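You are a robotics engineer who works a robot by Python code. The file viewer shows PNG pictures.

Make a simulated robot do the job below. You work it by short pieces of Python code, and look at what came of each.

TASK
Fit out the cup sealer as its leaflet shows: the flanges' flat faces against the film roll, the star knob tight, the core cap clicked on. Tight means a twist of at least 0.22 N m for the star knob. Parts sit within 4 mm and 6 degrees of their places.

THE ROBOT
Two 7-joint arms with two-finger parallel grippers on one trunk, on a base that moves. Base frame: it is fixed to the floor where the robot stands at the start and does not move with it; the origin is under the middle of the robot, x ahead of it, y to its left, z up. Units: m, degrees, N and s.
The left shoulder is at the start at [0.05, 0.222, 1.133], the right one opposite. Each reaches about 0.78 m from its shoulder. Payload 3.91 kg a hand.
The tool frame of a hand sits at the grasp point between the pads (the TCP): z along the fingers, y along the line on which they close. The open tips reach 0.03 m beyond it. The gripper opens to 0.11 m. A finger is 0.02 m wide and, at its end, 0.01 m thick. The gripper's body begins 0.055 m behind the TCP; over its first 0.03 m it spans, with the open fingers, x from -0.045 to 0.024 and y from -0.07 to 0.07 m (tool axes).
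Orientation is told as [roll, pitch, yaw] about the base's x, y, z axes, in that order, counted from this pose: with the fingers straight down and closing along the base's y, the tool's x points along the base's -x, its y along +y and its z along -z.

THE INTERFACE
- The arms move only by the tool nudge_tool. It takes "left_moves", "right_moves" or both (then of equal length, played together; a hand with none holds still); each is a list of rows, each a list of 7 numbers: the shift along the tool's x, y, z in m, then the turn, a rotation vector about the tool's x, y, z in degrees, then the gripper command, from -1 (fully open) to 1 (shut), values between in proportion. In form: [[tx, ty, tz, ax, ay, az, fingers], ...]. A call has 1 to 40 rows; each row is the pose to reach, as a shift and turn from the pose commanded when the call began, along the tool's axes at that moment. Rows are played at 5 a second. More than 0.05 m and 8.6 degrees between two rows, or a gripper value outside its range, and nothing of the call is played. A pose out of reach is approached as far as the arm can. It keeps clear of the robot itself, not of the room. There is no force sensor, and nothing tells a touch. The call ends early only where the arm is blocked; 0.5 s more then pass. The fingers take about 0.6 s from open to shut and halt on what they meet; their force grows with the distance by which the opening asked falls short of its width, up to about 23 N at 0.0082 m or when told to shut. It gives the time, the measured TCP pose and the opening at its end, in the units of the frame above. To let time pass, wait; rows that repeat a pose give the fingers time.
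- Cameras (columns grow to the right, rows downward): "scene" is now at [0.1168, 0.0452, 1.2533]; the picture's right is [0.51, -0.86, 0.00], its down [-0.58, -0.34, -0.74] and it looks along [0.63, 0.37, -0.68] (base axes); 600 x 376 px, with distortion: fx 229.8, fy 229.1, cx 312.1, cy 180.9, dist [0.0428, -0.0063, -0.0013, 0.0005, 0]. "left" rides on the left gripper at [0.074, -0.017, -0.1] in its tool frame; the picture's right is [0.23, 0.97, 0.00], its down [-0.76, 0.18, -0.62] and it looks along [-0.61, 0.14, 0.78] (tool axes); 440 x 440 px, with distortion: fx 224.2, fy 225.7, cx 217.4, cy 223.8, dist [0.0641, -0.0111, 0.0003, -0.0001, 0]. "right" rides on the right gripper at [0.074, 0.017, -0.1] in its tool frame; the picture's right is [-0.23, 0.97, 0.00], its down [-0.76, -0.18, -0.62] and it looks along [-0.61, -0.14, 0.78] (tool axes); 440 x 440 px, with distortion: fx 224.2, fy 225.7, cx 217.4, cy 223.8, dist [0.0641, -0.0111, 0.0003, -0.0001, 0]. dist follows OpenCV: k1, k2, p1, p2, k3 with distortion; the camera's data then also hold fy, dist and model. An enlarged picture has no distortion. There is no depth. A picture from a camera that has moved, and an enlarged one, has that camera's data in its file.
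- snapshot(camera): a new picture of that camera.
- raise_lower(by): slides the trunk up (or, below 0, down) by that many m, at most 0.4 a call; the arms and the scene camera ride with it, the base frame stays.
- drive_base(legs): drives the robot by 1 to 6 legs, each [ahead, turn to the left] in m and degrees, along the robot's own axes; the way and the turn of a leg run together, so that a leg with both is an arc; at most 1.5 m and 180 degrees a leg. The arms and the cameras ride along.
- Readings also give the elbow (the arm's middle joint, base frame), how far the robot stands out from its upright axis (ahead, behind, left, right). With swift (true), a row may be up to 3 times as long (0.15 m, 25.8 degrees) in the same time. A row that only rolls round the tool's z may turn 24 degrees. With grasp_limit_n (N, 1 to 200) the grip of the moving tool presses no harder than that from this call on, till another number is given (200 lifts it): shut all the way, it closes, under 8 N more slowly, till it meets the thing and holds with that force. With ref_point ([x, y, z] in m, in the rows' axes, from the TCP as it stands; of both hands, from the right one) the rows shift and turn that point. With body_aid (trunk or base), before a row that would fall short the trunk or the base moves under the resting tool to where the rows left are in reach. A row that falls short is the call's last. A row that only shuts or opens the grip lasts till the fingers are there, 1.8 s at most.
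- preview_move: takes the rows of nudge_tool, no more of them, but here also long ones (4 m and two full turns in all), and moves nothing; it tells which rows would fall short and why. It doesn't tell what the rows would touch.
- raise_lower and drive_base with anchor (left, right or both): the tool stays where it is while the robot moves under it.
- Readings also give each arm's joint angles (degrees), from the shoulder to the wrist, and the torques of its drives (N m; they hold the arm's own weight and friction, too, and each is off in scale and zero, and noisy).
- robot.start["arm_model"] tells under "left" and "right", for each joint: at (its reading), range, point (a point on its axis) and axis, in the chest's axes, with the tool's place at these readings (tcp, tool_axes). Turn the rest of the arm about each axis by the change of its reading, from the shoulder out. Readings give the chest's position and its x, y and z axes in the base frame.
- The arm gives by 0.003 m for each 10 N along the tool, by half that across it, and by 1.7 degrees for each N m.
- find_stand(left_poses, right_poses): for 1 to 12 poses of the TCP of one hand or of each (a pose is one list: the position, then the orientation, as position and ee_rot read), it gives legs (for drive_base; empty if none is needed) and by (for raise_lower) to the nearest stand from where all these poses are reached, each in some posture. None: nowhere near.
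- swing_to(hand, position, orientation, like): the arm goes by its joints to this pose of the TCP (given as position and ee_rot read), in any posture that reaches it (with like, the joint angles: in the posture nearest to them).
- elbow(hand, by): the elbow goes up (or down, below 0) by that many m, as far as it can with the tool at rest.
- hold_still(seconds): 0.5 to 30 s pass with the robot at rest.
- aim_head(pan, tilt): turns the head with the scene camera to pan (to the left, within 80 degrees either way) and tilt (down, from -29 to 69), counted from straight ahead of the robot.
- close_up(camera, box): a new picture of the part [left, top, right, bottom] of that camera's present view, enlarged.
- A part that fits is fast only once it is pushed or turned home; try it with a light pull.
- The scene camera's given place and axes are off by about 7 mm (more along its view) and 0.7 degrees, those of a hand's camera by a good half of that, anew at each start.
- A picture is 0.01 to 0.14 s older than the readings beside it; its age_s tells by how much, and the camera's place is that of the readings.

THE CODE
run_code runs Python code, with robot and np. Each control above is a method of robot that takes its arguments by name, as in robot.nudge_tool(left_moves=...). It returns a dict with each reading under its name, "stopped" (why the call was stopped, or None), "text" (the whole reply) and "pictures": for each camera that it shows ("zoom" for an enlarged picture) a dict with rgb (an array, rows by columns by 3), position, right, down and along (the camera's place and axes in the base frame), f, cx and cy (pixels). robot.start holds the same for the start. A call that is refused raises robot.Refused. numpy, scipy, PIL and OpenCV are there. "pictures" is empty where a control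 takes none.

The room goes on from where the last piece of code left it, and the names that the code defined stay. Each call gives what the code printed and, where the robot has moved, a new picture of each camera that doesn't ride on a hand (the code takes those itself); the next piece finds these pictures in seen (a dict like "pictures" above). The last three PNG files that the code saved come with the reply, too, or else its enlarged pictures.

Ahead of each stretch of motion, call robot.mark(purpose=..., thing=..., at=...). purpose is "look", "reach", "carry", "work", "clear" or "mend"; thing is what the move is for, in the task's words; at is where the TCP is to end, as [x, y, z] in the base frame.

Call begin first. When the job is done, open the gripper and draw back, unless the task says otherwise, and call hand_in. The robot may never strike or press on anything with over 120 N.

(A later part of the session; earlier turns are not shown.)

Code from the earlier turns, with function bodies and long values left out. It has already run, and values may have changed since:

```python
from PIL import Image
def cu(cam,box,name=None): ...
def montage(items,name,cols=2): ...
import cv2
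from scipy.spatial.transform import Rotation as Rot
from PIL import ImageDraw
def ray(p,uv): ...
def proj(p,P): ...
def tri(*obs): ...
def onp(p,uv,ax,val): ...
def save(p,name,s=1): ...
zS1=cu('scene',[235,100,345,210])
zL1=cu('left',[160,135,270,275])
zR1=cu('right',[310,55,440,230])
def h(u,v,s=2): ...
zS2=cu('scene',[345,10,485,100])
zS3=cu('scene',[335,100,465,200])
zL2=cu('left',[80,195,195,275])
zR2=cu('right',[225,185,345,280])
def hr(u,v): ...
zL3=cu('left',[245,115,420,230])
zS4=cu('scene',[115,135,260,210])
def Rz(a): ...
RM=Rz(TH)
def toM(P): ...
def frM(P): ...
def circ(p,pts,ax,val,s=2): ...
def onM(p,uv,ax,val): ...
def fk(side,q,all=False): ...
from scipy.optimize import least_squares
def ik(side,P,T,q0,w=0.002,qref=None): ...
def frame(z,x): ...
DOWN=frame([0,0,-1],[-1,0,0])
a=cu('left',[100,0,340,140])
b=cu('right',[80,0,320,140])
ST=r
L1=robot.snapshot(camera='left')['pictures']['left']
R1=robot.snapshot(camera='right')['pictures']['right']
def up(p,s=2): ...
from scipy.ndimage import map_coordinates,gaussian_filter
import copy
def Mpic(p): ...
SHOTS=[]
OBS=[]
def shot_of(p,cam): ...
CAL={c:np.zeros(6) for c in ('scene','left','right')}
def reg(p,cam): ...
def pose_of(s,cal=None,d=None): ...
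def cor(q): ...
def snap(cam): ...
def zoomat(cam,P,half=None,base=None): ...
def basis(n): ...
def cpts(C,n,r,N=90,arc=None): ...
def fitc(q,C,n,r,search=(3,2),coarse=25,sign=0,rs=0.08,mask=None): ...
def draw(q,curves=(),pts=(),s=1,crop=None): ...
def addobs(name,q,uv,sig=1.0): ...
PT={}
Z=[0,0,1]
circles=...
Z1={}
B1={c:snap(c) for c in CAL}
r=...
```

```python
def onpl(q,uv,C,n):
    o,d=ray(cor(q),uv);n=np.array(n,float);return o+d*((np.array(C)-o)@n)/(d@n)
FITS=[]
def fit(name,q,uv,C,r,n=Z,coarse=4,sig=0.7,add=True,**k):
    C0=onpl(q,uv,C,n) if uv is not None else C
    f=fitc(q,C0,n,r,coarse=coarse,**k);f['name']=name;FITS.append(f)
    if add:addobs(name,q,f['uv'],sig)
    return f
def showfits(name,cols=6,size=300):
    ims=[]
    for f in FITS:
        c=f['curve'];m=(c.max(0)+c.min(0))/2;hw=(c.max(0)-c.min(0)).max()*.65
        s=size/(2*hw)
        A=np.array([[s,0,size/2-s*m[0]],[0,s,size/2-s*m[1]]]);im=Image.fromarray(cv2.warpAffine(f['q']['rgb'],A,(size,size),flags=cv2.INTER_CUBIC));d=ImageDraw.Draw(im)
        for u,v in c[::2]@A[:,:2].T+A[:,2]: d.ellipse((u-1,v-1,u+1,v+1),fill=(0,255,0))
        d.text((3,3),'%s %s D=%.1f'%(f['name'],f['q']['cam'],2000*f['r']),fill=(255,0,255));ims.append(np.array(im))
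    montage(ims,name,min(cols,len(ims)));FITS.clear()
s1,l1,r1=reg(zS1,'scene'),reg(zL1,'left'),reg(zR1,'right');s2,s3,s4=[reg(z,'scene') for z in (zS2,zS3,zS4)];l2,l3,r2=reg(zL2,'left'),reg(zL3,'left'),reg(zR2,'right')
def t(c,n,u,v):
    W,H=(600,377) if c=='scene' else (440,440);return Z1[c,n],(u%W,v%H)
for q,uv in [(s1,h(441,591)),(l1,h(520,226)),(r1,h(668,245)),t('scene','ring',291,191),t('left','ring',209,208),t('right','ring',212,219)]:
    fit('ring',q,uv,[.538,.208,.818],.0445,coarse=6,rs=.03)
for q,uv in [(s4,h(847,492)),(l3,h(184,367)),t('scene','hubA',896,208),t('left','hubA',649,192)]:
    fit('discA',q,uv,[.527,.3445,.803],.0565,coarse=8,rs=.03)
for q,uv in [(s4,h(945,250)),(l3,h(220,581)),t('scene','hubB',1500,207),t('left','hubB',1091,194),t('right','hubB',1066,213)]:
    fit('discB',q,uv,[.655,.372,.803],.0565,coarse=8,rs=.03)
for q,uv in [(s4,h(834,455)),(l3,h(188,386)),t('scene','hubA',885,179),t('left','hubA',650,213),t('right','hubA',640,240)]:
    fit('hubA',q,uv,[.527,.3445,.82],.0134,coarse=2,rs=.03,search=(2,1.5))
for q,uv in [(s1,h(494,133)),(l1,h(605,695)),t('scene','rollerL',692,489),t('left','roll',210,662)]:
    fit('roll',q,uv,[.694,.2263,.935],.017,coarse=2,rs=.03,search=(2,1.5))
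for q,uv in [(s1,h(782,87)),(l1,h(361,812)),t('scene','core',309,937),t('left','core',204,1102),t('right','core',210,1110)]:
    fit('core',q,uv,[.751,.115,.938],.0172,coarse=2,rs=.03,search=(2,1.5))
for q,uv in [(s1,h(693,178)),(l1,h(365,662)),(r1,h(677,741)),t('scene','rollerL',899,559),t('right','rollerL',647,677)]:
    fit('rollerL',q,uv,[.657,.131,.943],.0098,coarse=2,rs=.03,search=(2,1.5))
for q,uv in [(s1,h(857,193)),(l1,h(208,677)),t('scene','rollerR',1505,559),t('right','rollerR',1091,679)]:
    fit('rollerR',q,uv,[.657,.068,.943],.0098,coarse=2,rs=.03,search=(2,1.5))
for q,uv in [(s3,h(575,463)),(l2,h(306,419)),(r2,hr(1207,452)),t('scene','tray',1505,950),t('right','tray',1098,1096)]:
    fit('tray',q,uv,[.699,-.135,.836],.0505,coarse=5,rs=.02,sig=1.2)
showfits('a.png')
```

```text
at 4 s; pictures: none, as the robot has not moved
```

View /workdir/runs/start0/a.png

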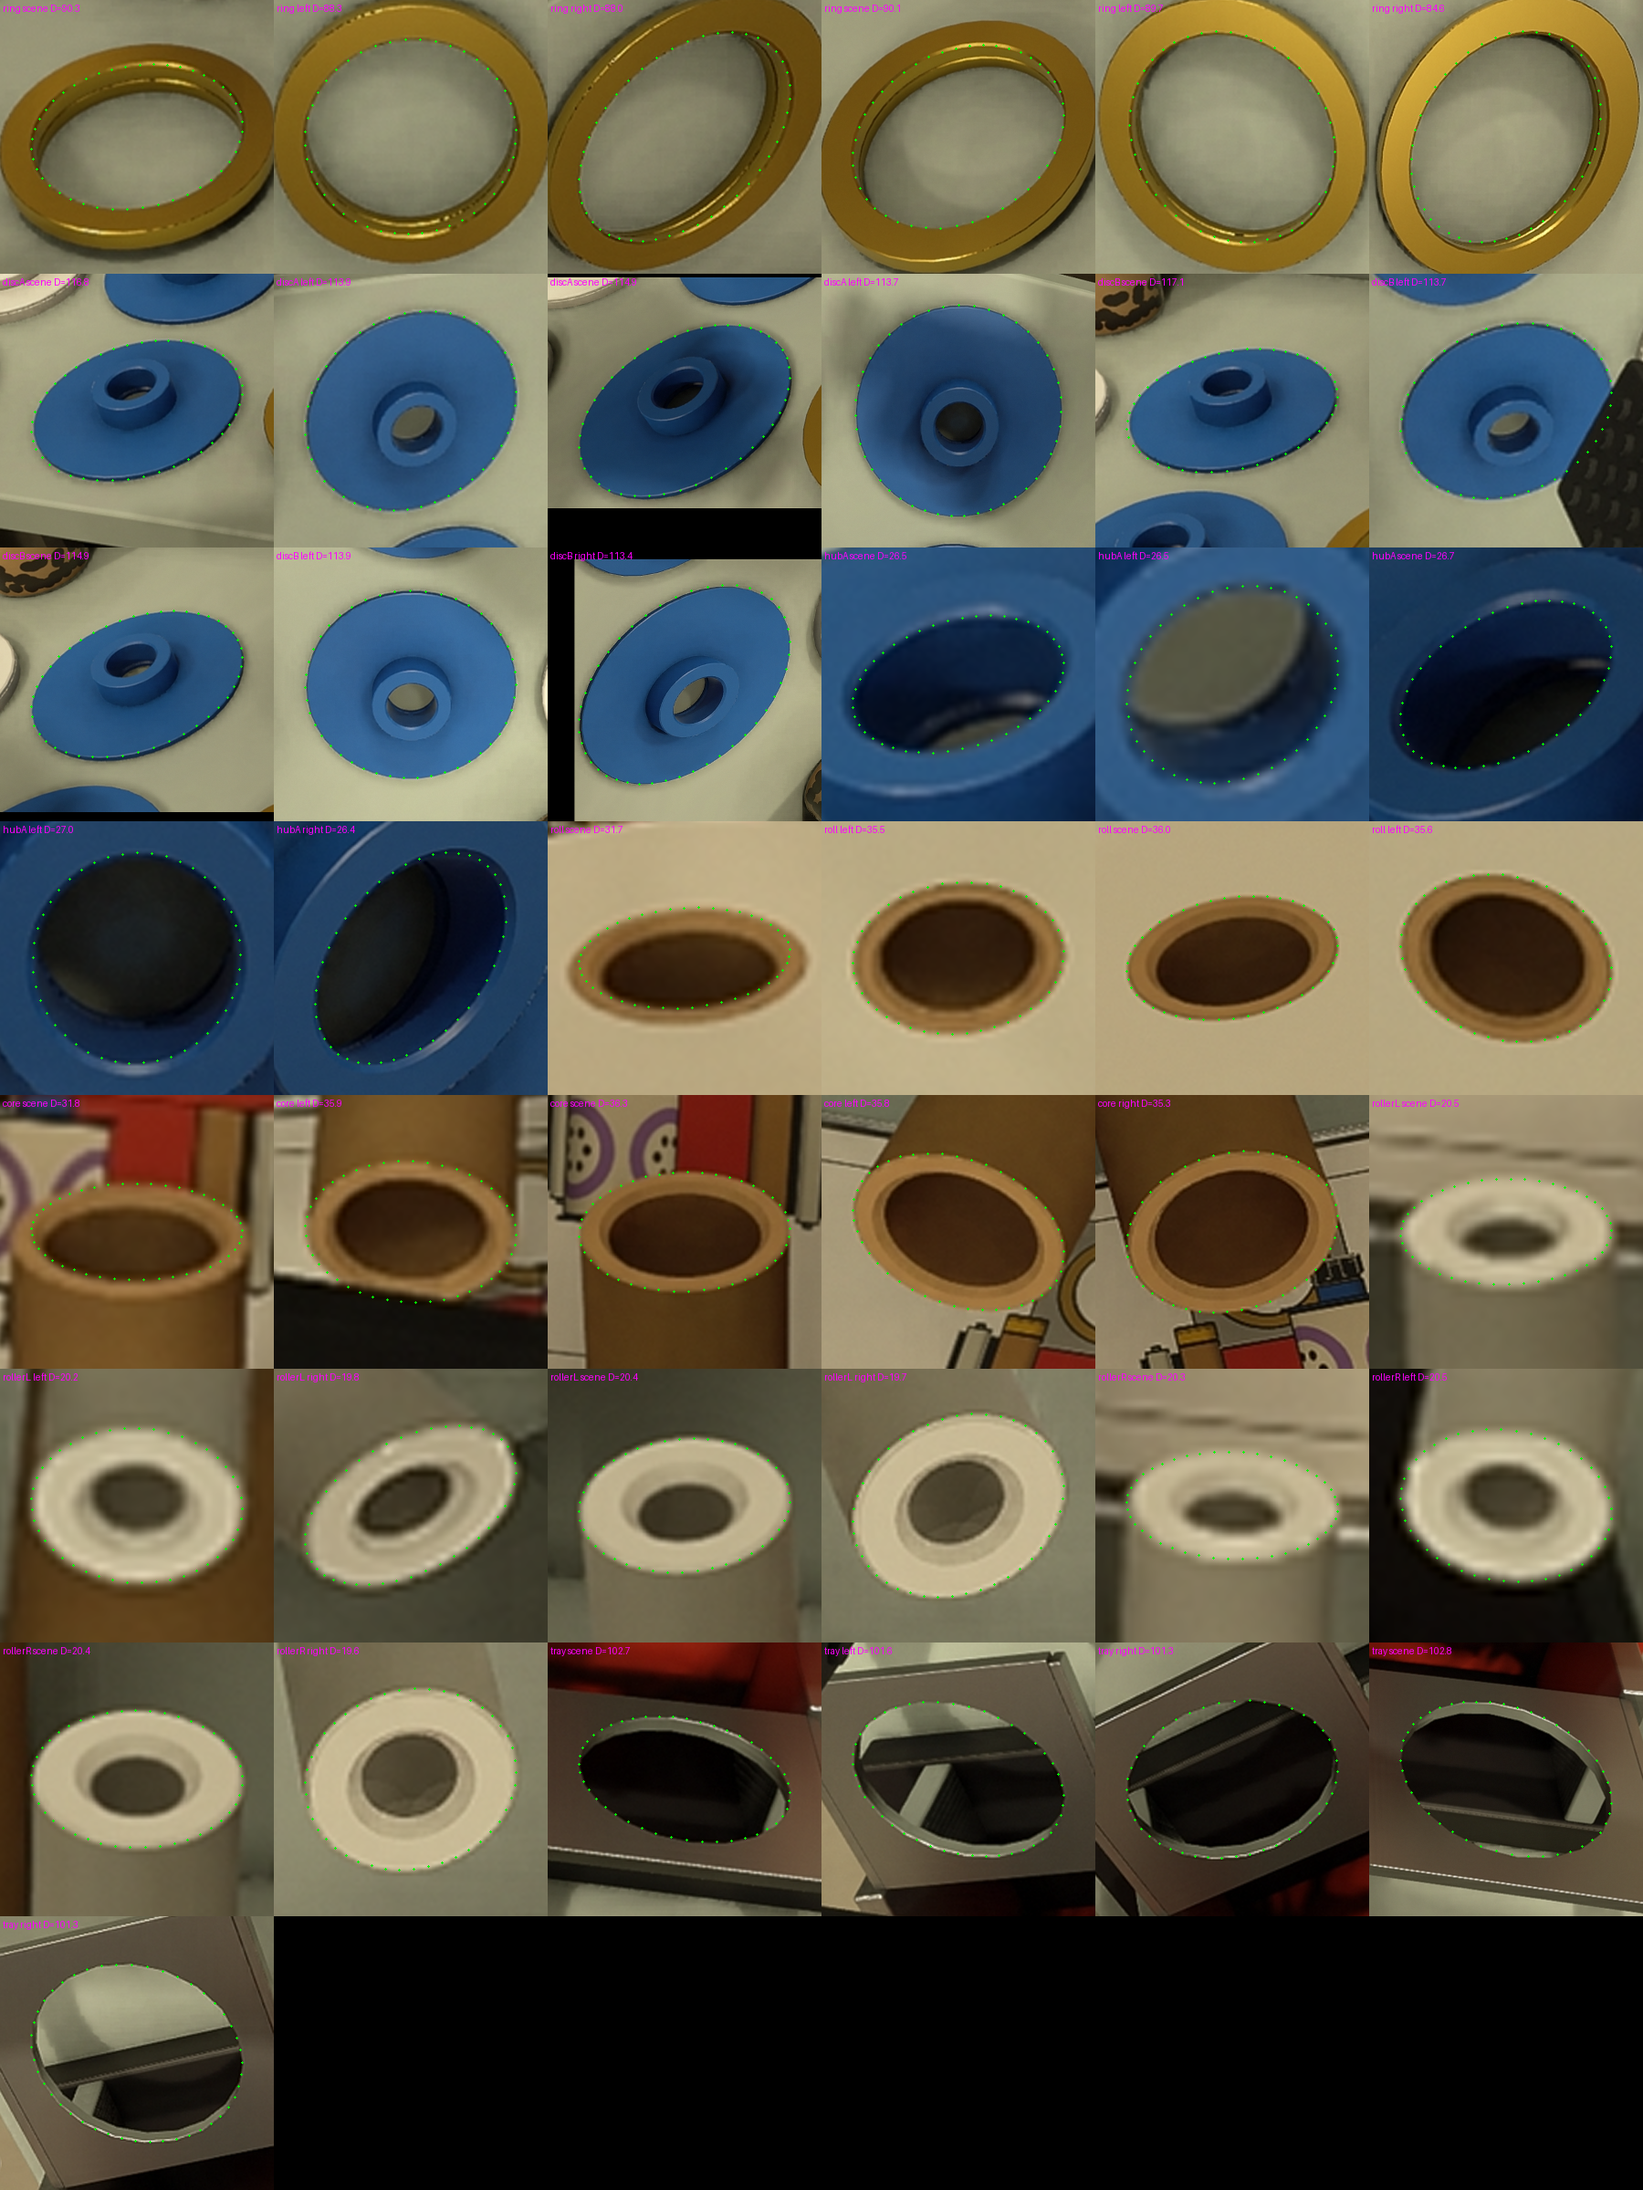

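```python
fit('roll',s1,h(494,133),[.694,.2263,.935],.018,coarse=2,rs=.01,search=(1.5,1))
fit('core',s1,h(782,87),[.751,.115,.938],.018,coarse=2,rs=.01,search=(1.5,1))
q,uv=t('right','ring',213,222);fit('ring',q,uv,[.538,.208,.818],.0442,coarse=2,rs=.005,search=(2,1.5))
for n,lst in {'trayFL':[(s3,h(378,551)),(l2,h(433,267)),(r2,hr(1318,246)),t('scene','tray',1345,1046),t('left','tray',1031,1019),t('right','tray',1174,986)],
 'trayFR':[(s3,h(804,599)),(r2,hr(950,424)),t('scene','tray',1703,1090),t('right','tray',954,1037)],
 'cheekLL':[(s3,h(356,333)),(l2,h(567,533)),(r2,hr(1489,484)),t('scene','tray',1323,824),t('right','tray',1247,1158)],
 'cheekRR':[(s3,h(778,377)),(l2,h(176,568)),(r2,hr(1096,647)),t('scene','tray',1662,863),t('right','tray',1026,1201)],
 'pinL':[(s3,h(312,175)),(r2,hr(1633,577)),t('scene','rollerR',1749,486),t('right','tray',1284,1206)],
 'cap':[(s1,h(784,535)),(l1,h(248,377)),(r1,h(368,538)),t('scene','cap',903,940),t('right','cap',649,1119)]}.items():
    for q,uv in lst: addobs(n,q,uv,1.5)
from scipy.sparse import lil_matrix
SIG={}
def BA(verbose=True,names=None):
    global COV
    cnt={}
    for o in OBS: cnt.setdefault(o[0],[]).append(o)
    names=[n for n in cnt if len(cnt[n])>=2]
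    for n in names:
        if n not in PT:
            A=np.zeros((3,3));b=np.zeros(3)
            for o in cnt[n]:
                P,R=pose_of(SHOTS[o[1]]);d=R@np.r_[o[2],1];d/=np.linalg.norm(d);M=np.eye(3)-np.outer(d,d);A+=M;b+=M@P
            PT[n]=np.linalg.solve(A,b)
    ob=[o for o in OBS if o[0] in names];sh=sorted({o[1] for o in ob});cams=list(CAL)
    si=np.array([sh.index(o[1]) for o in ob]);pi=np.array([names.index(o[0]) for o in ob]);xy=np.array([o[2] for o in ob]);sg=np.array([o[3] for o in ob])
    ci=np.array([cams.index(SHOTS[k]['cam']) for k in sh]);P0=np.array([SHOTS[k]['p'] for k in sh]);R0=np.array([SHOTS[k]['R'] for k in sh])
    sc=np.array([[.004,.004,.007]+[np.radians(.45)]*3]+[[.0025,.0025,.004]+[np.radians(.3)]*3]*2)
    ss=np.array([[SHOTS[k].get('sp',.001)]*3+[np.radians(SHOTS[k].get('sr',.1))]*3 for k in sh])
    def un(x): return x[:18].reshape(3,6)*sc,x[18:18+6*len(sh)].reshape(-1,6)*ss,x[18+6*len(sh):].reshape(-1,3)*1e-3
    def res(x,raw=False):
        c,d,X=un(x)
        P=P0+np.einsum('nij,nj->ni',R0,c[ci,:3])+d[:,:3];R=Rot.from_rotvec(d[:,3:]).as_matrix()@R0@Rot.from_rotvec(c[ci,3:]).as_matrix()
        Y=np.einsum('nji,nj->ni',R[si],X[pi]-P[si]);e=(Y[:,:2]/Y[:,2:]-xy)/sg[:,None]
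        if raw:return e
        e=e/np.sqrt(np.sqrt(1+(e**2).sum(1,keepdims=True)/4))
        return np.r_[e.ravel(),x[:18+6*len(sh)]]
    x0=np.r_[(np.array([CAL[c] for c in cams])/sc).ravel(),(np.array([SHOTS[k]['d'] for k in sh])/ss).ravel(),np.array([PT[n] for n in names]).ravel()*1e3]
    r=least_squares(res,x0,method='lm');c,d,X=un(r.x)
    for k,n in enumerate(cams):CAL[n]=c[k]
    for k,n in enumerate(sh):SHOTS[n]['d']=d[k]
    cov=np.linalg.inv(r.jac.T@r.jac);sd=np.sqrt(np.diag(cov))
    for k,n in enumerate(names):PT[n]=X[k];SIG[n]=sd[18+6*len(sh)+3*k:][:3]
    e=res(r.x,True)
    print('rms',np.sqrt((e**2).mean()).round(2),'outliers',[(o[0],o[1],ee.round(1).tolist()) for o,ee in zip(ob,e) if np.abs(ee).max()>3])
    if verbose:
        for k,n in enumerate(cams):print(n,(c[k,:3]*1e3).round(1),np.degrees(c[k,3:]).round(2),'sd',(sd[6*k:6*k+3]*sc[k,:3]*1e3).round(1),np.degrees(sd[6*k+3:6*k+6]*sc[k,3:]).round(2))
        for n in (names if verbose is True else verbose):print(n,PT[n],SIG[n].round(1))
BA();showfits('a.png')
robot.snapshot(camera='scene');
```

```text
rms 0.97 outliers [('ring', 2, [-3.9, 9.8])]
scene [ 1.  -0.9  7.9] [-0.05  0.05 -0.22] sd [2.1 2.4 2.5] [0.21 0.2  0.19]
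left [-0.8  0.9  4.4] [-0.19  0.01 -0.03] sd [1.8 1.9 2.5] [0.2  0.2  0.18]
right [ 0.4 -0.5 -4.9] [ 0.08 -0.04  0.2 ] sd [1.8 1.9 2.6] [0.2  0.19 0.17]
ring [0.5402 0.2047 0.8247] [3.  2.2 4.3]
discA [0.5285 0.3399 0.8101] [3.  2.4 4.5]
discB [0.6551 0.3674 0.8096] [3.7 2.7 4.6]
hubA [0.5285 0.3399 0.826 ] [3.  2.4 4.4]
roll [0.7023 0.2238 0.9306] [3.7 2.3 3.8]
core [0.759  0.112  0.9352] [4.1 2.4 3.8]
rollerL [0.6605 0.1289 0.9439] [3.4 2.2 3.7]
rollerR [0.6611 0.0651 0.9439] [3.5 2.3 3.7]
tray [ 0.694  -0.1322  0.8405] [4.2 3.3 4.6]
trayFL [ 0.6291 -0.0598  0.8372] [3.7 2.9 4.5]
trayFR [ 0.6305 -0.2061  0.8391] [4.  3.6 4.7]
cheekLL [ 0.764  -0.0483  0.8418] [4.9 3.  4.8]
cheekRR [ 0.7638 -0.2155  0.8432] [5.1 4.  5. ]
pinL [ 0.7502 -0.0188  0.9194] [4.8 2.8 4.4]
cap [0.5981 0.0806 0.8205] [3.4 2.4 4.6]
at 4 s; pictures: a.png
```

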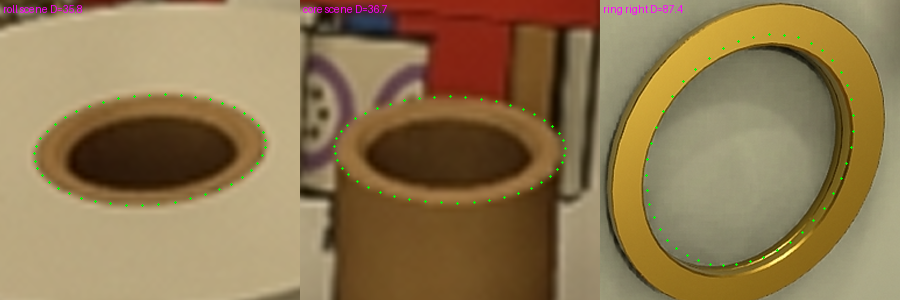

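```python
OBS[:]=[o for o in OBS if not(o[0]=='ring' and o[1]==Z1['right','ring']['shot'])]
BA(False)
from scipy.spatial.transform import Slerp
def meas(r,s): return toM(np.array(r[s+'_position'])),RM.T@Rot.from_euler('xyz',r[s+'_ee_rot'],degrees=True).as_matrix()@DOWN
def eul(T): return Rot.from_matrix(RM@T@DOWN.T).as_euler('xyz',degrees=True)
def Rv(ax,deg): ax=np.array(ax,float);return Rot.from_rotvec(ax/np.linalg.norm(ax)*np.radians(deg)).as_matrix()
def TD(yaw=0,tilt=0): return Rv(Z,yaw)@Rv([0,1,0],-tilt)@DOWN   # tilt: fingers lean forward
CMD={s:list(meas(ST,s)) for s in ('left','right')}
CMD['right'][0]=toM(np.mean([[0.4641,0.204,1.2094],[0.4654,0.2039,1.2123]],0));CMD['left'][0]=toM(np.mean([[0.3045,0.4282,1.2635],[0.304,0.4271,1.2641]],0))
GR={'left':0.11,'right':0.11}
def g_of(w): return float(np.clip(1-w/0.055,-1,1))
def plan(side,wps,v=0.04,w=7.0,n=None,ease=True,smooth=0.12):
    """wps: list of (P,T,width); None keeps. Smooth path through them -> list of poses"""
    P=[CMD[side][0]];T=[CMD[side][1]];G=[GR[side]]
    for x in wps:
        x=list(x)+[None]*(3-len(x))
        P.append(P[-1] if x[0] is None else np.array(x[0],float));T.append(T[-1] if x[1] is None else x[1]);G.append(G[-1] if x[2] is None else x[2])
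    P=np.array(P);Rr=Rot.from_matrix(np.array(T))
    c=[max(np.linalg.norm(P[i+1]-P[i])/v,np.degrees((Rr[i].inv()*Rr[i+1]).magnitude())/w,1e-3) for i in range(len(P)-1)]
    s=np.r_[0,np.cumsum(c)];tot=s[-1]
    if n is None: n=max(1,int(np.ceil(tot+(1.5 if ease and tot>1 else 0))))
    if ease and n>=3:
        sp=np.ones(n);sp[0]=.55;sp[-1]=.35
        if n>=5: sp[-2]=.75
    else: sp=np.ones(n)
    ss=np.cumsum(sp)/sp.sum()*tot;sl=Slerp(s,Rr);out=[]
    for x in ss:
        hw=min(smooth*tot,2.0,x,tot-x) if len(P)>2 else 0
        xs=np.clip(x+np.linspace(-hw,hw,9),0,tot)
        out.append((np.array([np.interp(xs,s,P[:,k]).mean() for k in range(3)]),sl(xs).mean().as_matrix(),float(np.interp(x,s,G))))
    return out
def rows_of(side,poses):
    P0,T0=CMD[side]
    return [[*(T0.T@(P-P0)),*np.degrees(Rot.from_matrix(T0.T@T).as_rotvec()),g_of(w)] for P,T,w in poses]
def tolist(rows): return [[float(x) for x in r] for r in rows]
def preview(**k):
    r=robot.preview_move(**{s+'_moves':tolist(rows_of(s,p)) for s,p in k.items()});print(r['text']);return r
LOG=[]
def status(r,sides):
    for s in sides:
        P,T=meas(r,s);e=P-CMD[s][0];er=np.degrees(Rot.from_matrix(T@CMD[s][1].T).as_rotvec())
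        print(s,'at',P,'err mm',(e*1e3).round(1),'deg',er.round(1),'w',r[s+'_gripper_width'],'\n  q',r[s+'_joint angles'],'tau',r[s+'_joint torques'],'elbow',toM(np.array(r[s+'_elbow'])).round(2))
    print('t',r['time'],'stopped',r['stopped'],'chest z',r['chest position'][2])
def play(left=None,right=None,quiet=False,**kw):
    global ST
    k={s:p for s,p in (('left',left),('right',right)) if p is not None}
    n=max(len(p) for p in k.values());k={s:list(p)+[p[-1]]*(n-len(p)) for s,p in k.items()}
    r=robot.nudge_tool(**{s+'_moves':tolist(rows_of(s,p)) for s,p in k.items()},**kw);ST=r
    for s,p in k.items(): CMD[s]=[p[-1][0].copy(),p[-1][1].copy()];GR[s]=p[-1][2]
    LOG.append((r['time'],{s:(copy.deepcopy(CMD[s]),meas(r,s),r[s+'_joint angles'],r[s+'_joint torques']) for s in CMD}))
    if not quiet or r['stopped']: status(r,k)
    if r['stopped']: print(r['text'])
    return r
def grip(side,w,n=1,**kw): return play(**{side:[(CMD[side][0],CMD[side][1],w)]*n},**kw)
def resync(s): CMD[s]=list(meas(ST,s))
def mark(purpose,thing,P): robot.mark(purpose=purpose,thing=thing,at=[float(x) for x in frM(np.array(P,float))])
Tr=TD(10,15)
gp=PT['ring']-0.051*Tr[:,1]
print(gp,Tr)
Pabove=gp+np.array([0,0,0.055])-0.03*Tr[:,2]
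pl=plan('right',[([.51,.12,1.03],TD(6,8),0.07),(Pabove,Tr,0.04)])
print(len(pl));preview(right=pl);
```

```text
rms 0.4 outliers []
[0.5495 0.1545 0.824 ] [[-0.9513 -0.1736  0.2549]
 [-0.1677  0.9848  0.0449]
 [-0.2588  0.     -0.9659]]
10
every row is in reach
at 4 s; pictures: scene
```

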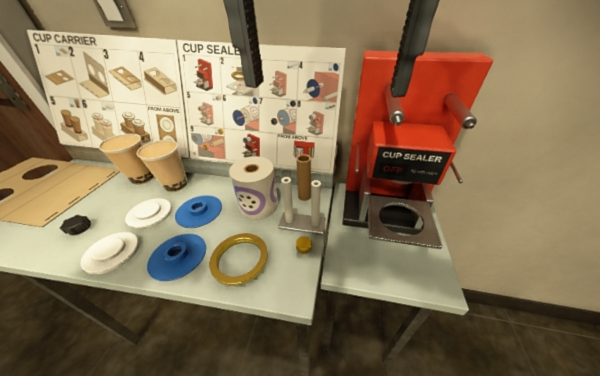

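```python
K={}
for n,P in {'spL':[.73,-.074,1.07],'spR':[.76,-.212,1.054],'pinR':[.75,-.247,.92],'knob':[.55,.61,.83]}.items(): K['scene',n]=zoomat('scene',P)
K['right','spL']=zoomat('right',[.73,-.074,1.05]);K['right','pinR']=zoomat('right',[.75,-.247,.92]);K['left','knob']=zoomat('left',[.55,.61,.83])
montage([up(K['scene',n],1.5) for n in ('spL','spR','pinR','knob')],'a.png')
montage([K[k]['rgb'] for k in (('right','spL'),('right','pinR'),('left','knob'))],'b.png',3)
```

```text
at 4 s; pictures: a.png, b.png
```

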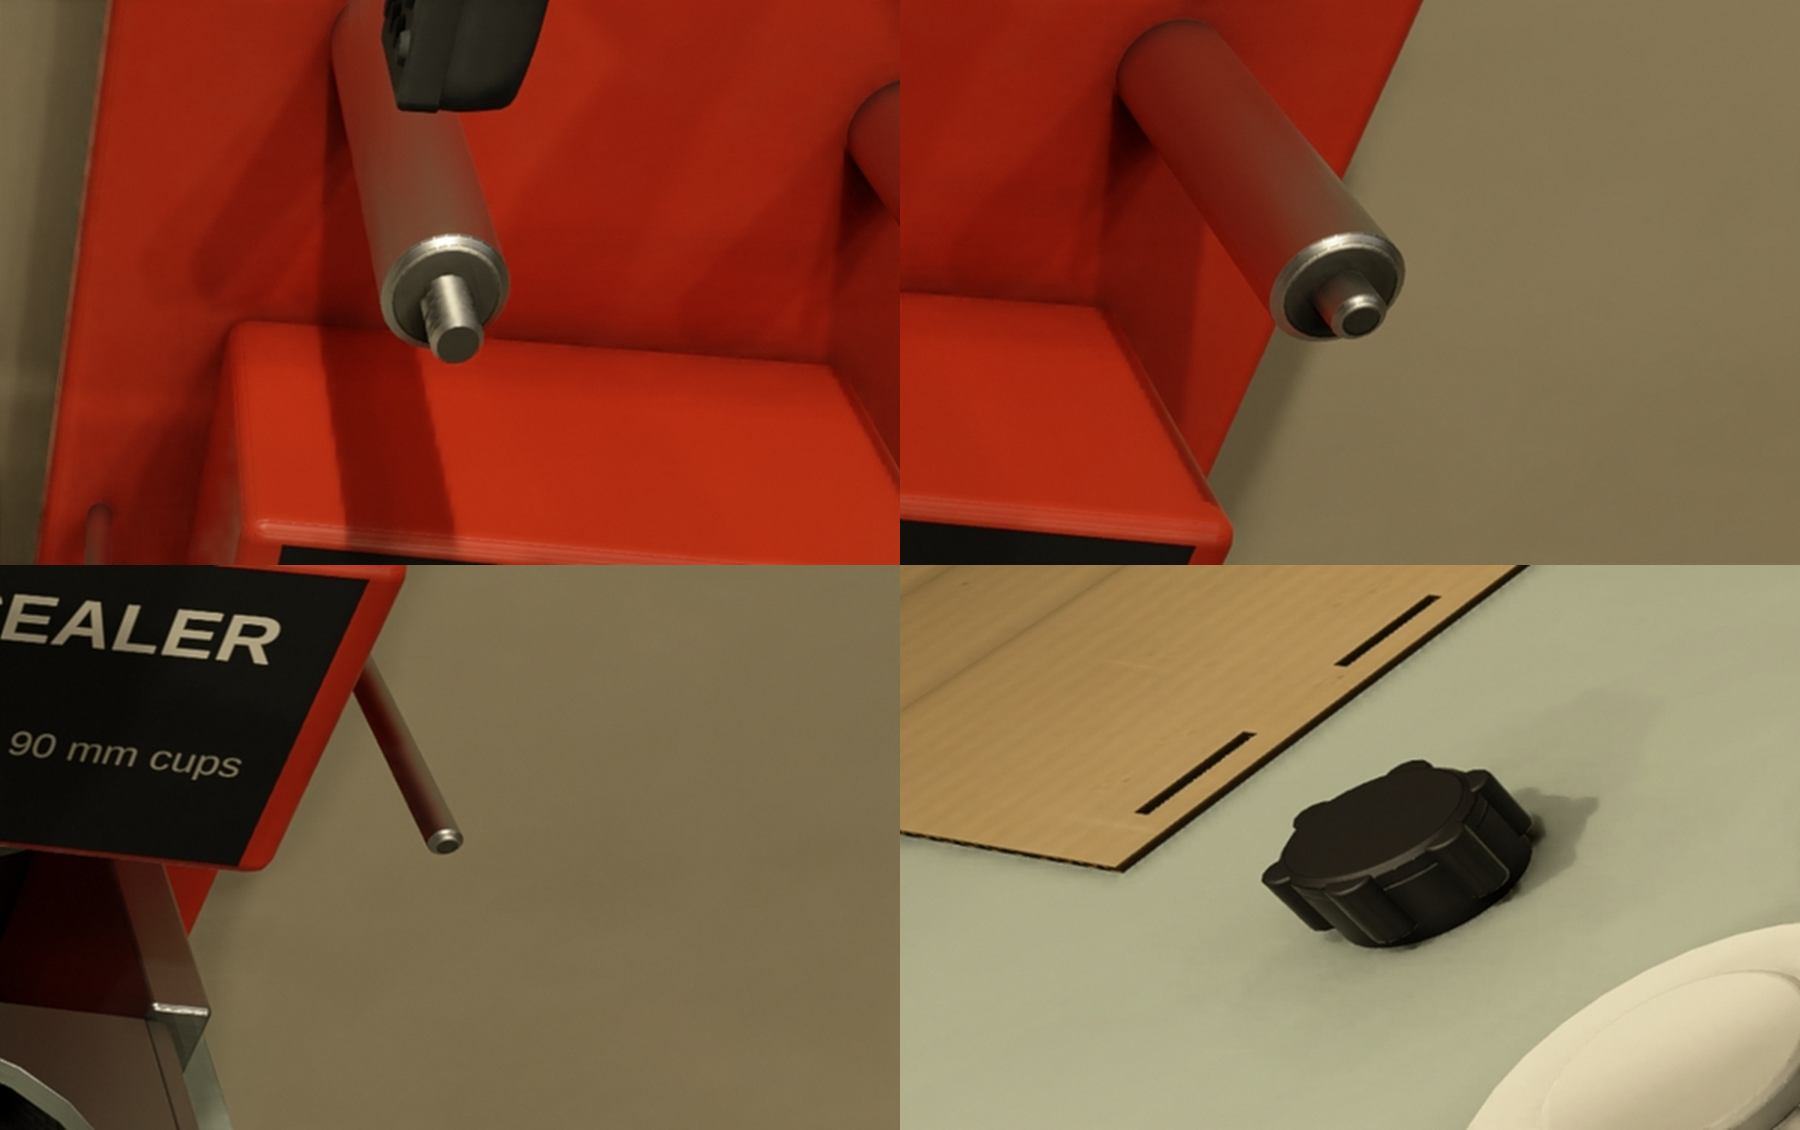

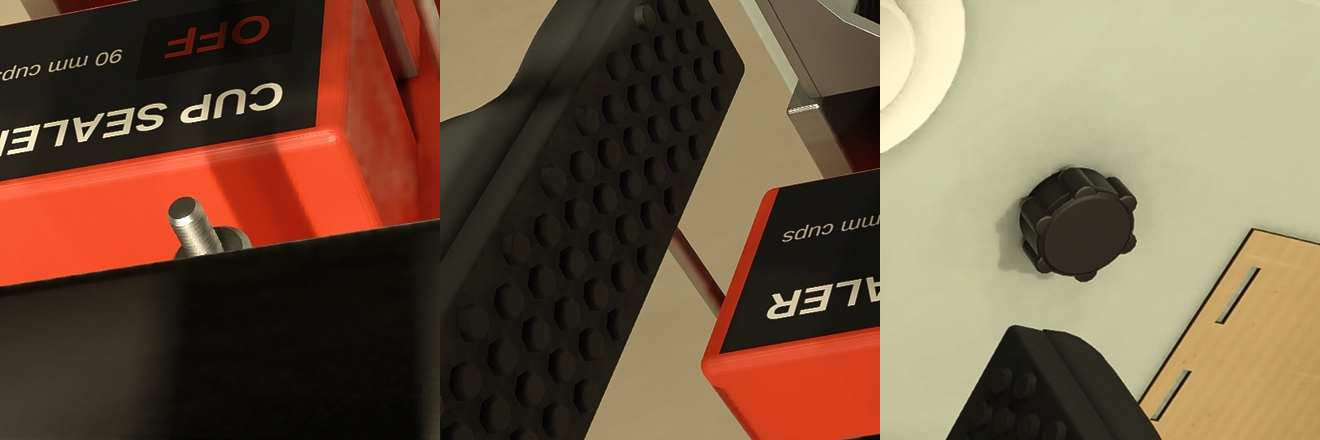

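```python
def h15(u,v): return h(u%900,v%565,1.5)
addobs('studL',s2,h(433,533),1.);addobs('studL',K['scene','spL'],h15(458,345),1.);addobs('studL',K['right','spL'],(181.5,207.5),1.)
addobs('studR',s2,h(913,577),1.);addobs('studR',K['scene','spR'],h15(1360,320),1.)
addobs('pinR',s3,h(935,234),1.);addobs('pinR',K['scene','pinR'],h15(447,846),1.)
addobs('knob',s4,h(152,282),1.5);addobs('knob',l3,h(757,384),1.5);addobs('knob',K['scene','knob'],h15(1372,822),1.5);addobs('knob',K['left','knob'],(1084-880,235),1.5)
addobs('cardc',K['scene','knob'],h15(1122,871),1.5);addobs('cardc',K['left','knob'],(1253-880,229),1.5)
BA(['studL','studR','pinR','pinL','knob','ring'])
mark('reach','ring',Pabove)
r=play(right=pl)
Rn=snap('right');Image.fromarray(draw(Rn,[proj(cor(Rn),cpts(PT['ring'],Z,.0445))],s=2)).save('a.png')
```

```text
rms 0.39 outliers []
scene [ 1.  -0.8  7.6] [-0.04  0.04 -0.21] sd [2.1 2.3 2.5] [0.21 0.2  0.19]
left [-0.7  0.8  4.4] [-0.2  -0.   -0.01] sd [1.8 1.9 2.5] [0.2  0.19 0.18]
right [ 0.5 -0.5 -5. ] [ 0.09 -0.06  0.21] sd [1.8 1.9 2.6] [0.2  0.19 0.17]
studL [ 0.6978 -0.0719  1.0713] [3.7 2.7 3.2]
studR [ 0.7455 -0.2087  1.0531] [5.6 3.7 3.7]
pinR [ 0.7514 -0.2453  0.9192] [5.8 4.2 4.8]
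pinL [ 0.7497 -0.0187  0.9198] [4.7 2.7 4.3]
knob [0.5545 0.603  0.8351] [3.5 4.  4.9]
ring [0.5404 0.2047 0.8245] [3.  2.2 4.2]
right at [0.542  0.1536 0.9078] err mm [ 0.1  0.4 -0.2] deg [-0.2 -0.1 -0.1] w 0.0402 
  q [99.4, -15.1, -106.0, 82.8, 86.0, -72.4, 89.5] tau [12.23, 0.51, 6.89, -0.58, -0.13, 0.02, -0.07] elbow [ 0.5  -0.13  1.17]
t 6.6 stopped None chest z 1.131
at 7 s; pictures: scene, a.png
```

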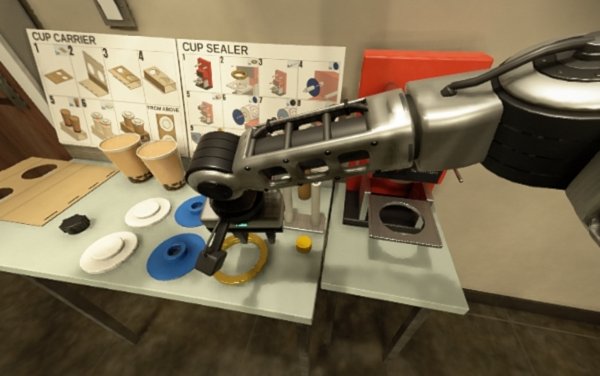

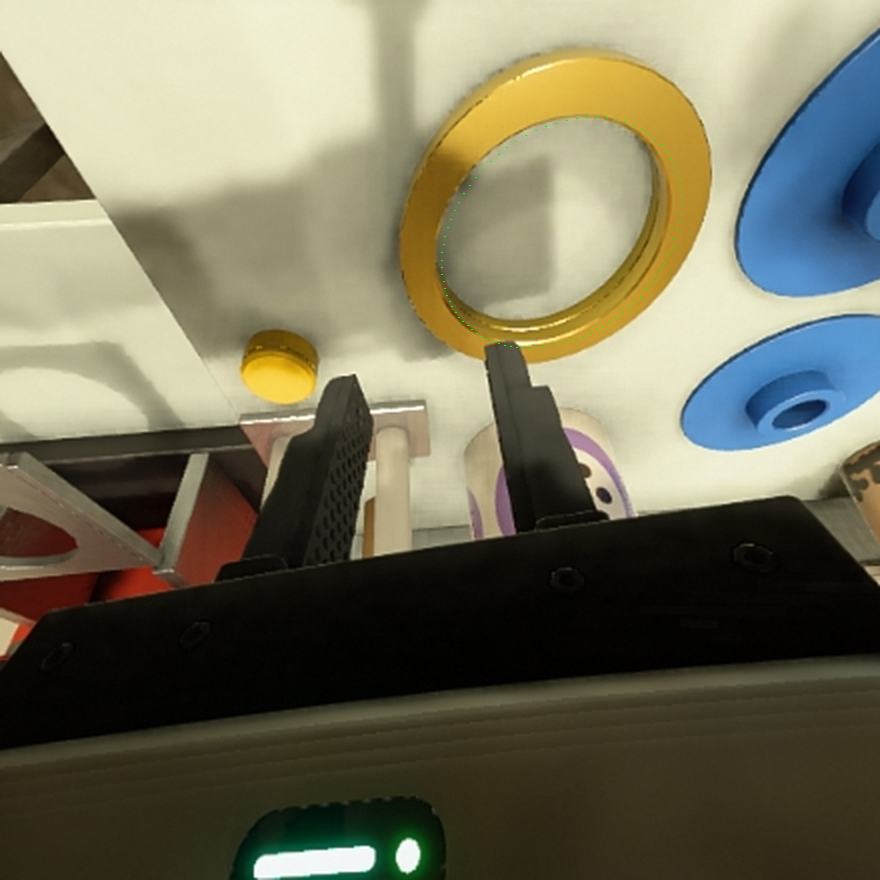

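```python
qa=zoomat('right',PT['ring']+[-.01,0,0],105,Rn);qb=zoomat('right',PT['cap'],40,Rn);qc=zoomat('right',PT['discB'],60,Rn);qd=zoomat('right',[.70,-.06,.84],55,Rn)
fit('ring',qa,None,PT['ring'],.0442,coarse=14,rs=.02,sig=1.0)
fit('ringO',qa,None,PT['ring'],.0572,coarse=14,rs=.02,add=False)
fit('discB',qc,None,PT['discB'],.0563,coarse=14,rs=.02,sig=1.0)
showfits('a.png',size=440)
montage([up(qa),up(qb),up(qc),up(qd)],'b.png')
```

```text
at 7 s; pictures: a.png, b.png
```

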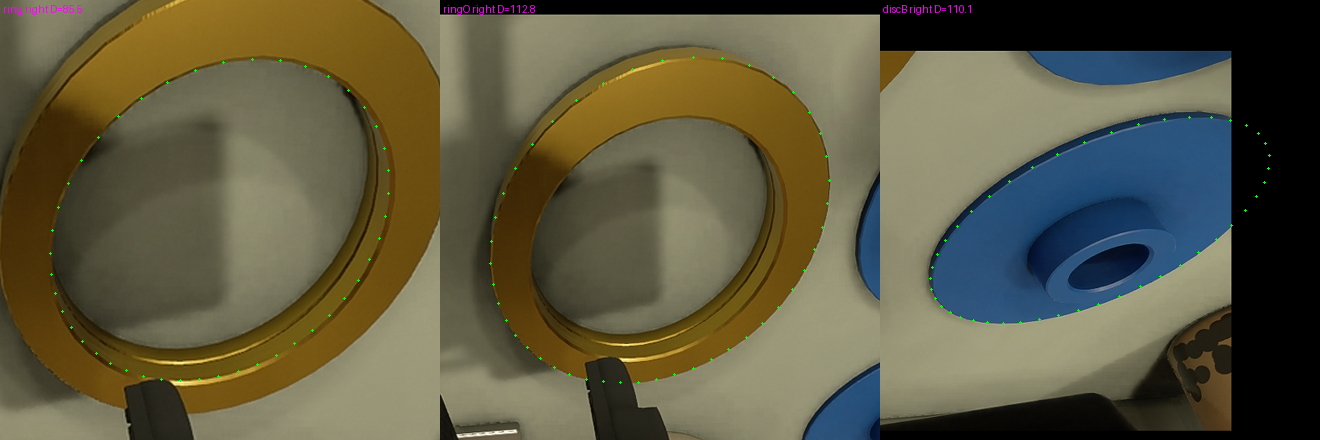

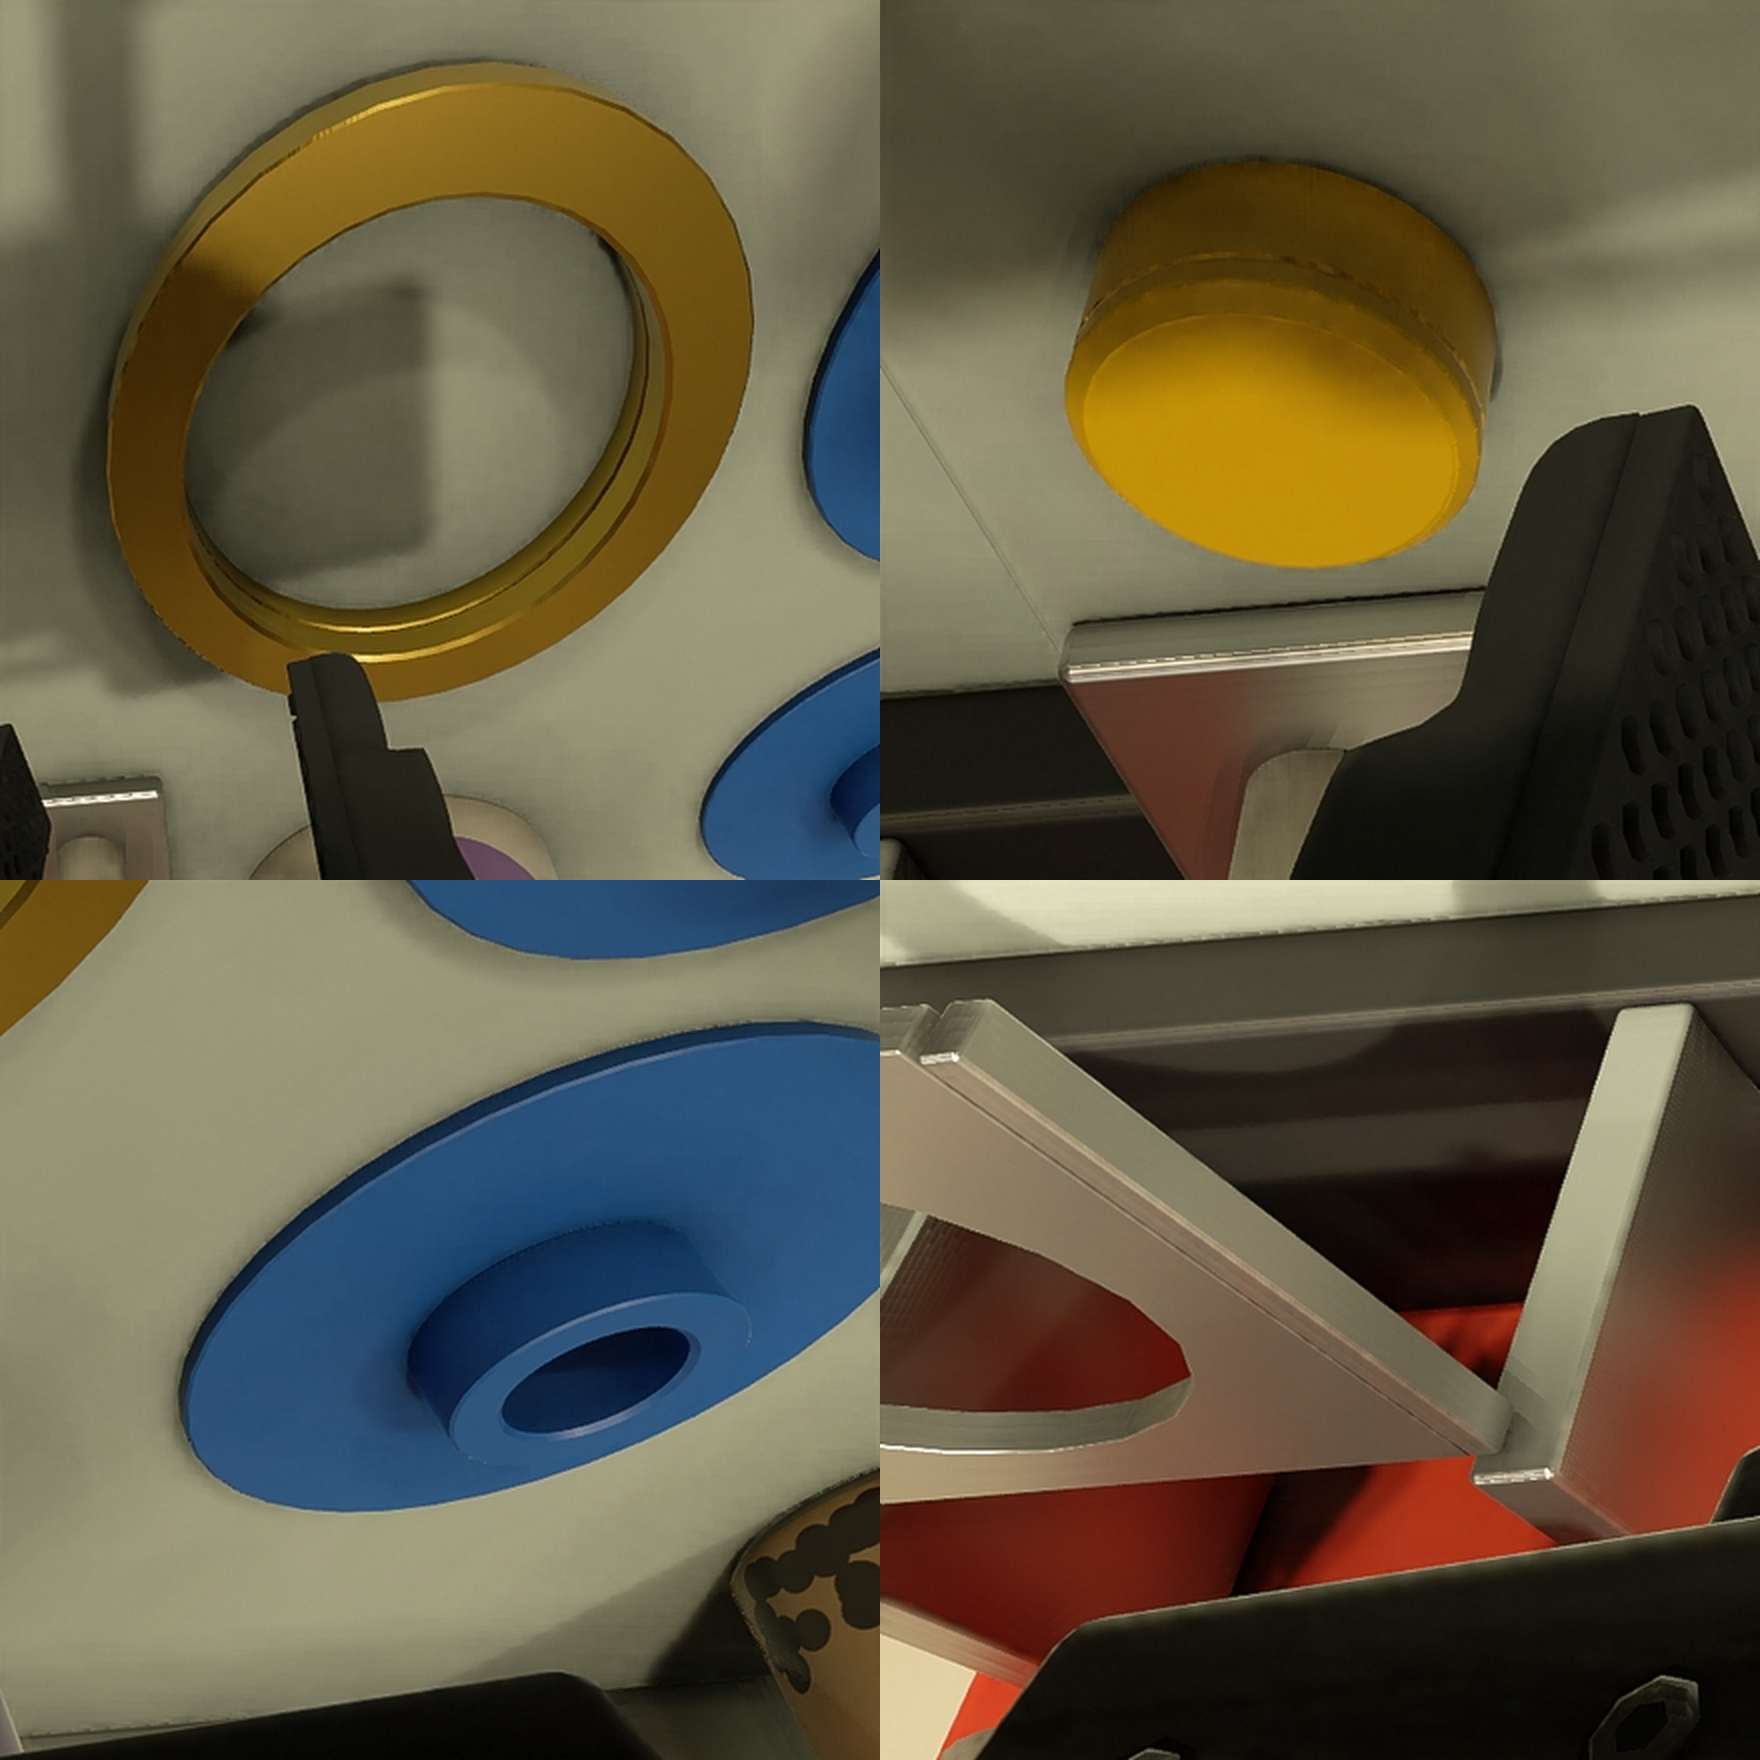

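```python
f=fit('cap',qb,h(1270-880,437),PT['cap'],.0158,coarse=4,rs=.04,sig=2.0)
addobs('trayFL',qd,h(958-880,1060-880),2.5);addobs('cheekLL',qd,h(1556-880,1478-880),2.5)
BA(['ring','cap','discA','discB','tray','trayFL','rollerL','rollerR','studL','pinL','pinR'])
Pm,Tm=meas(ST,'right')
def intool(q,uv,side,ax,val,r=None):
    s=SHOTS[q['shot']];Pm,Tm=meas(r or ST,side);o,d=ray(cor(q),uv)
    # remove the shot's own noise: tool pose follows the shot correction
    dR=Rot.from_rotvec(s['d'][3:]).as_matrix();Tm2=dR@Tm;Pm2=s['p']+s['d'][:3]+dR@(Pm-s['p'])
    o=Tm2.T@(o-Pm2);d=Tm2.T@d;return o+d*(val-o[ax])/d[ax]
print(Tm.T@(Rn['position']-Pm))
print(intool(qb,h(813,405),'right',2,.03),intool(qa,h(288,664),'right',2,.03))
print(intool(qb,h(813,405),'right',0,.01),intool(qa,h(288,664),'right',0,.01))
for n,r0,zz in (('ringO',.0565,0),('ringI',.044,0)):
    f=fit(n,qa,None,PT['ring'],r0,coarse=3,rs=.01,add=False);print(n,f['C'],f['r']*2)
c=cor(qa)
Image.fromarray(draw(qa,[proj(c,cpts(PT['ring']-[0,0,dz],Z,rr,180)) for dz,rr in ((0,.0575),(.008,.0575),(0,.044),(.008,.044),(.016,.044))],s=2)).save('b.png')
showfits('a.png',size=440)
```

```text
rms 0.41 outliers []
scene [ 1.7 -0.6  8.6] [-0.04  0.21 -0.33] sd [1.9 2.2 2.4] [0.19 0.17 0.17]
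left [-1.1  0.7  5.8] [-0.22 -0.16 -0.07] sd [1.8 1.9 2.3] [0.18 0.18 0.17]
right [ 0.9 -0.1 -3.8] [ 0.02 -0.21  0.2 ] sd [1.7 1.8 2.3] [0.16 0.16 0.16]
ring [0.5417 0.2026 0.8229] [2.2 1.9 2.7]
cap [0.5983 0.0783 0.8215] [2.3 2.  2.7]
discA [0.5298 0.3379 0.8083] [2.2 2.  2.8]
discB [0.6566 0.3652 0.8078] [2.4 2.2 2.7]
tray [ 0.6943 -0.1344  0.8409] [3.  2.5 3.2]
trayFL [ 0.6298 -0.0619  0.8376] [2.5 2.2 2.8]
rollerL [0.6614 0.127  0.9432] [2.3 2.  2.5]
rollerR [0.6618 0.0632 0.9435] [2.3 2.  2.5]
studL [ 0.6986 -0.0734  1.0711] [2.6 2.2 2.5]
pinL [ 0.7506 -0.0209  0.9195] [3.6 2.3 3.3]
pinR [ 0.7518 -0.2473  0.9198] [5.  3.4 4. ]
[ 0.0731  0.0153 -0.0987]
[ 0.0094 -0.0256  0.03  ] [0.0094 0.0178 0.03  ]
[ 0.01   -0.0253  0.0289] [0.01   0.0178 0.0289]
ringO [0.5414 0.2025 0.8229] 0.11396395991996616
ringI [0.5411 0.2024 0.8229] 0.08638321875741795
at 7 s; pictures: b.png, a.png
```

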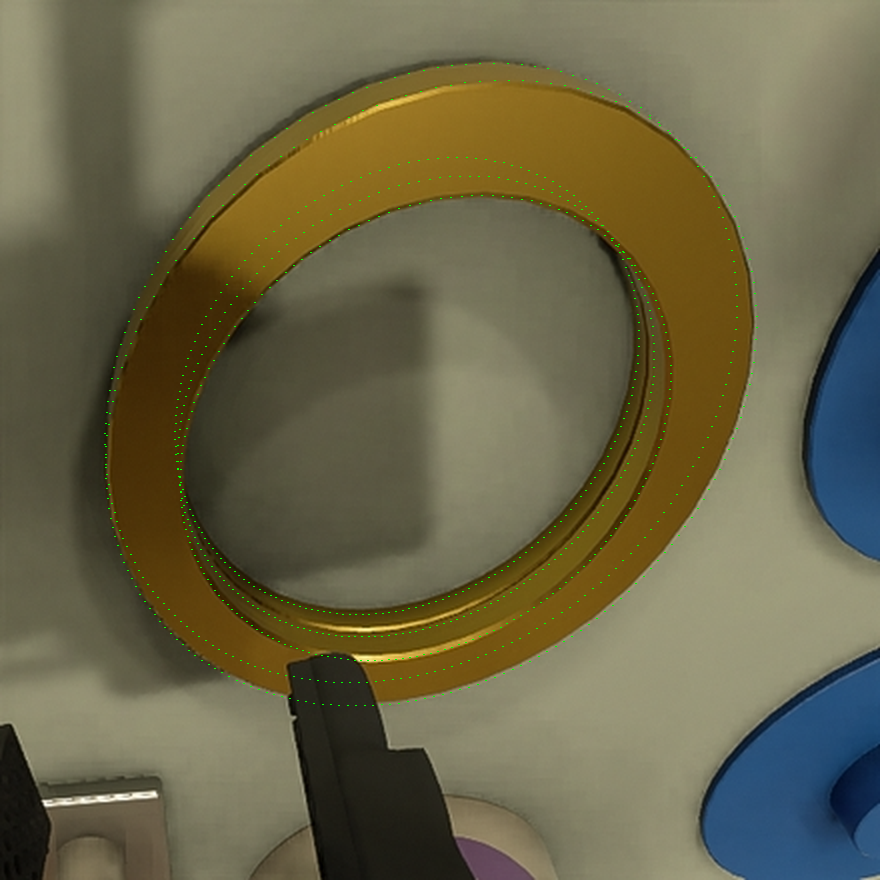

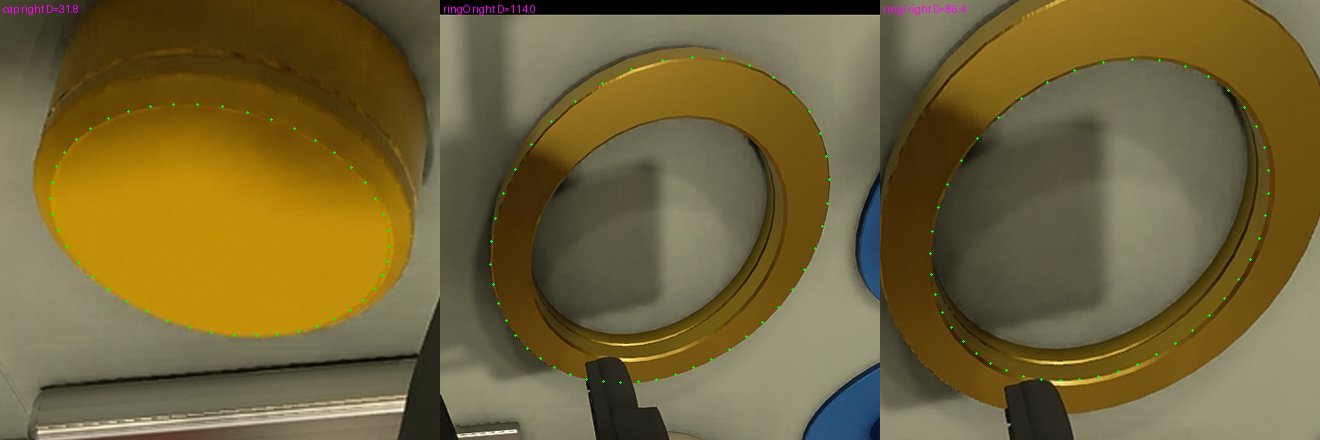

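```python
for s in ('left','right'):
  for i in range(2):
    r=robot.snapshot(camera=s);p=Mpic(r['pictures'][s])
    print(list(r.keys())[:6])
    rr=r if s+'_position' in r else ST
    Pm,Tm=meas(rr,s);print(s,Pm,p['position'],Tm.T@(p['position']-Pm),Tm.T@p['right'],Tm.T@p['along'])
print(robot.start['text'][:300])
print(seen['scene']['position'],ST['pictures'].keys())
for s in ST['pictures']:
    if s!='scene':
        p=Mpic(ST['pictures'][s]);Pm,Tm=meas(ST,s);print(s,Tm.T@(p['position']-Pm))
print([ (s['cam'],s['p']) for s in SHOTS])
```

```text
['stopped', 'text', 'taken', 'pictures']
left [0.4291 0.3013 1.2641] [0.3564 0.2832 1.3643] [ 0.0728 -0.0178 -0.1002] [0.2243 0.9745 0.0004] [-0.6065  0.1393  0.7828]
['stopped', 'text', 'taken', 'pictures']
left [0.4291 0.3013 1.2641] [0.3564 0.2832 1.3643] [ 0.0728 -0.0178 -0.1002] [0.2243 0.9745 0.0004] [-0.6065  0.1393  0.7828]
['stopped', 'text', 'taken', 'pictures']
right [0.542  0.1536 0.9078] [0.4444 0.1523 0.984 ] [ 0.0731  0.0153 -0.0987] [-0.2238  0.9747 -0.0034] [-0.6079 -0.1369  0.7821]
['stopped', 'text', 'taken', 'pictures']
right [0.542  0.1536 0.9078] [0.4444 0.1523 0.984 ] [ 0.0731  0.0153 -0.0987] [-0.2238  0.9747 -0.0034] [-0.6079 -0.1369  0.7821]
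time: 0.0
left_position: [0.2606, 0.3068, 1.2629]
left_ee_rot: [-0.1, -0.1, 0.0]
left_gripper_width: 0.11
left_joint angles: [6.4, 128.0, 36.3, 103.7, -38.0, 113.1, -144.0]
left_joint torques: [5.28, 5.93, 2.11, -4.89, 0.1, -0.02, 0.06]
left_elbow: [0.0443, 0.4453, 1.3264]
right_position: [0.3389, 0
[0.2778 0.1087 1.2552] dict_keys([])
[('scene', array([0.2982, 0.0096, 1.2576])), ('left', array([0.3565, 0.2832, 1.3643])), ('right', array([0.4332, 0.0545, 1.31  ])), ('scene', array([0.1252, 0.0036, 1.2533])), ('left', array([0.2742, 0.2097, 1.3635])), ('right', array([ 0.2712, -0.0315,  1.3108])), ('right', array([0.4444, 0.1523, 0.984 ]))]
at 7 s; pictures: none, as the robot has not moved
```

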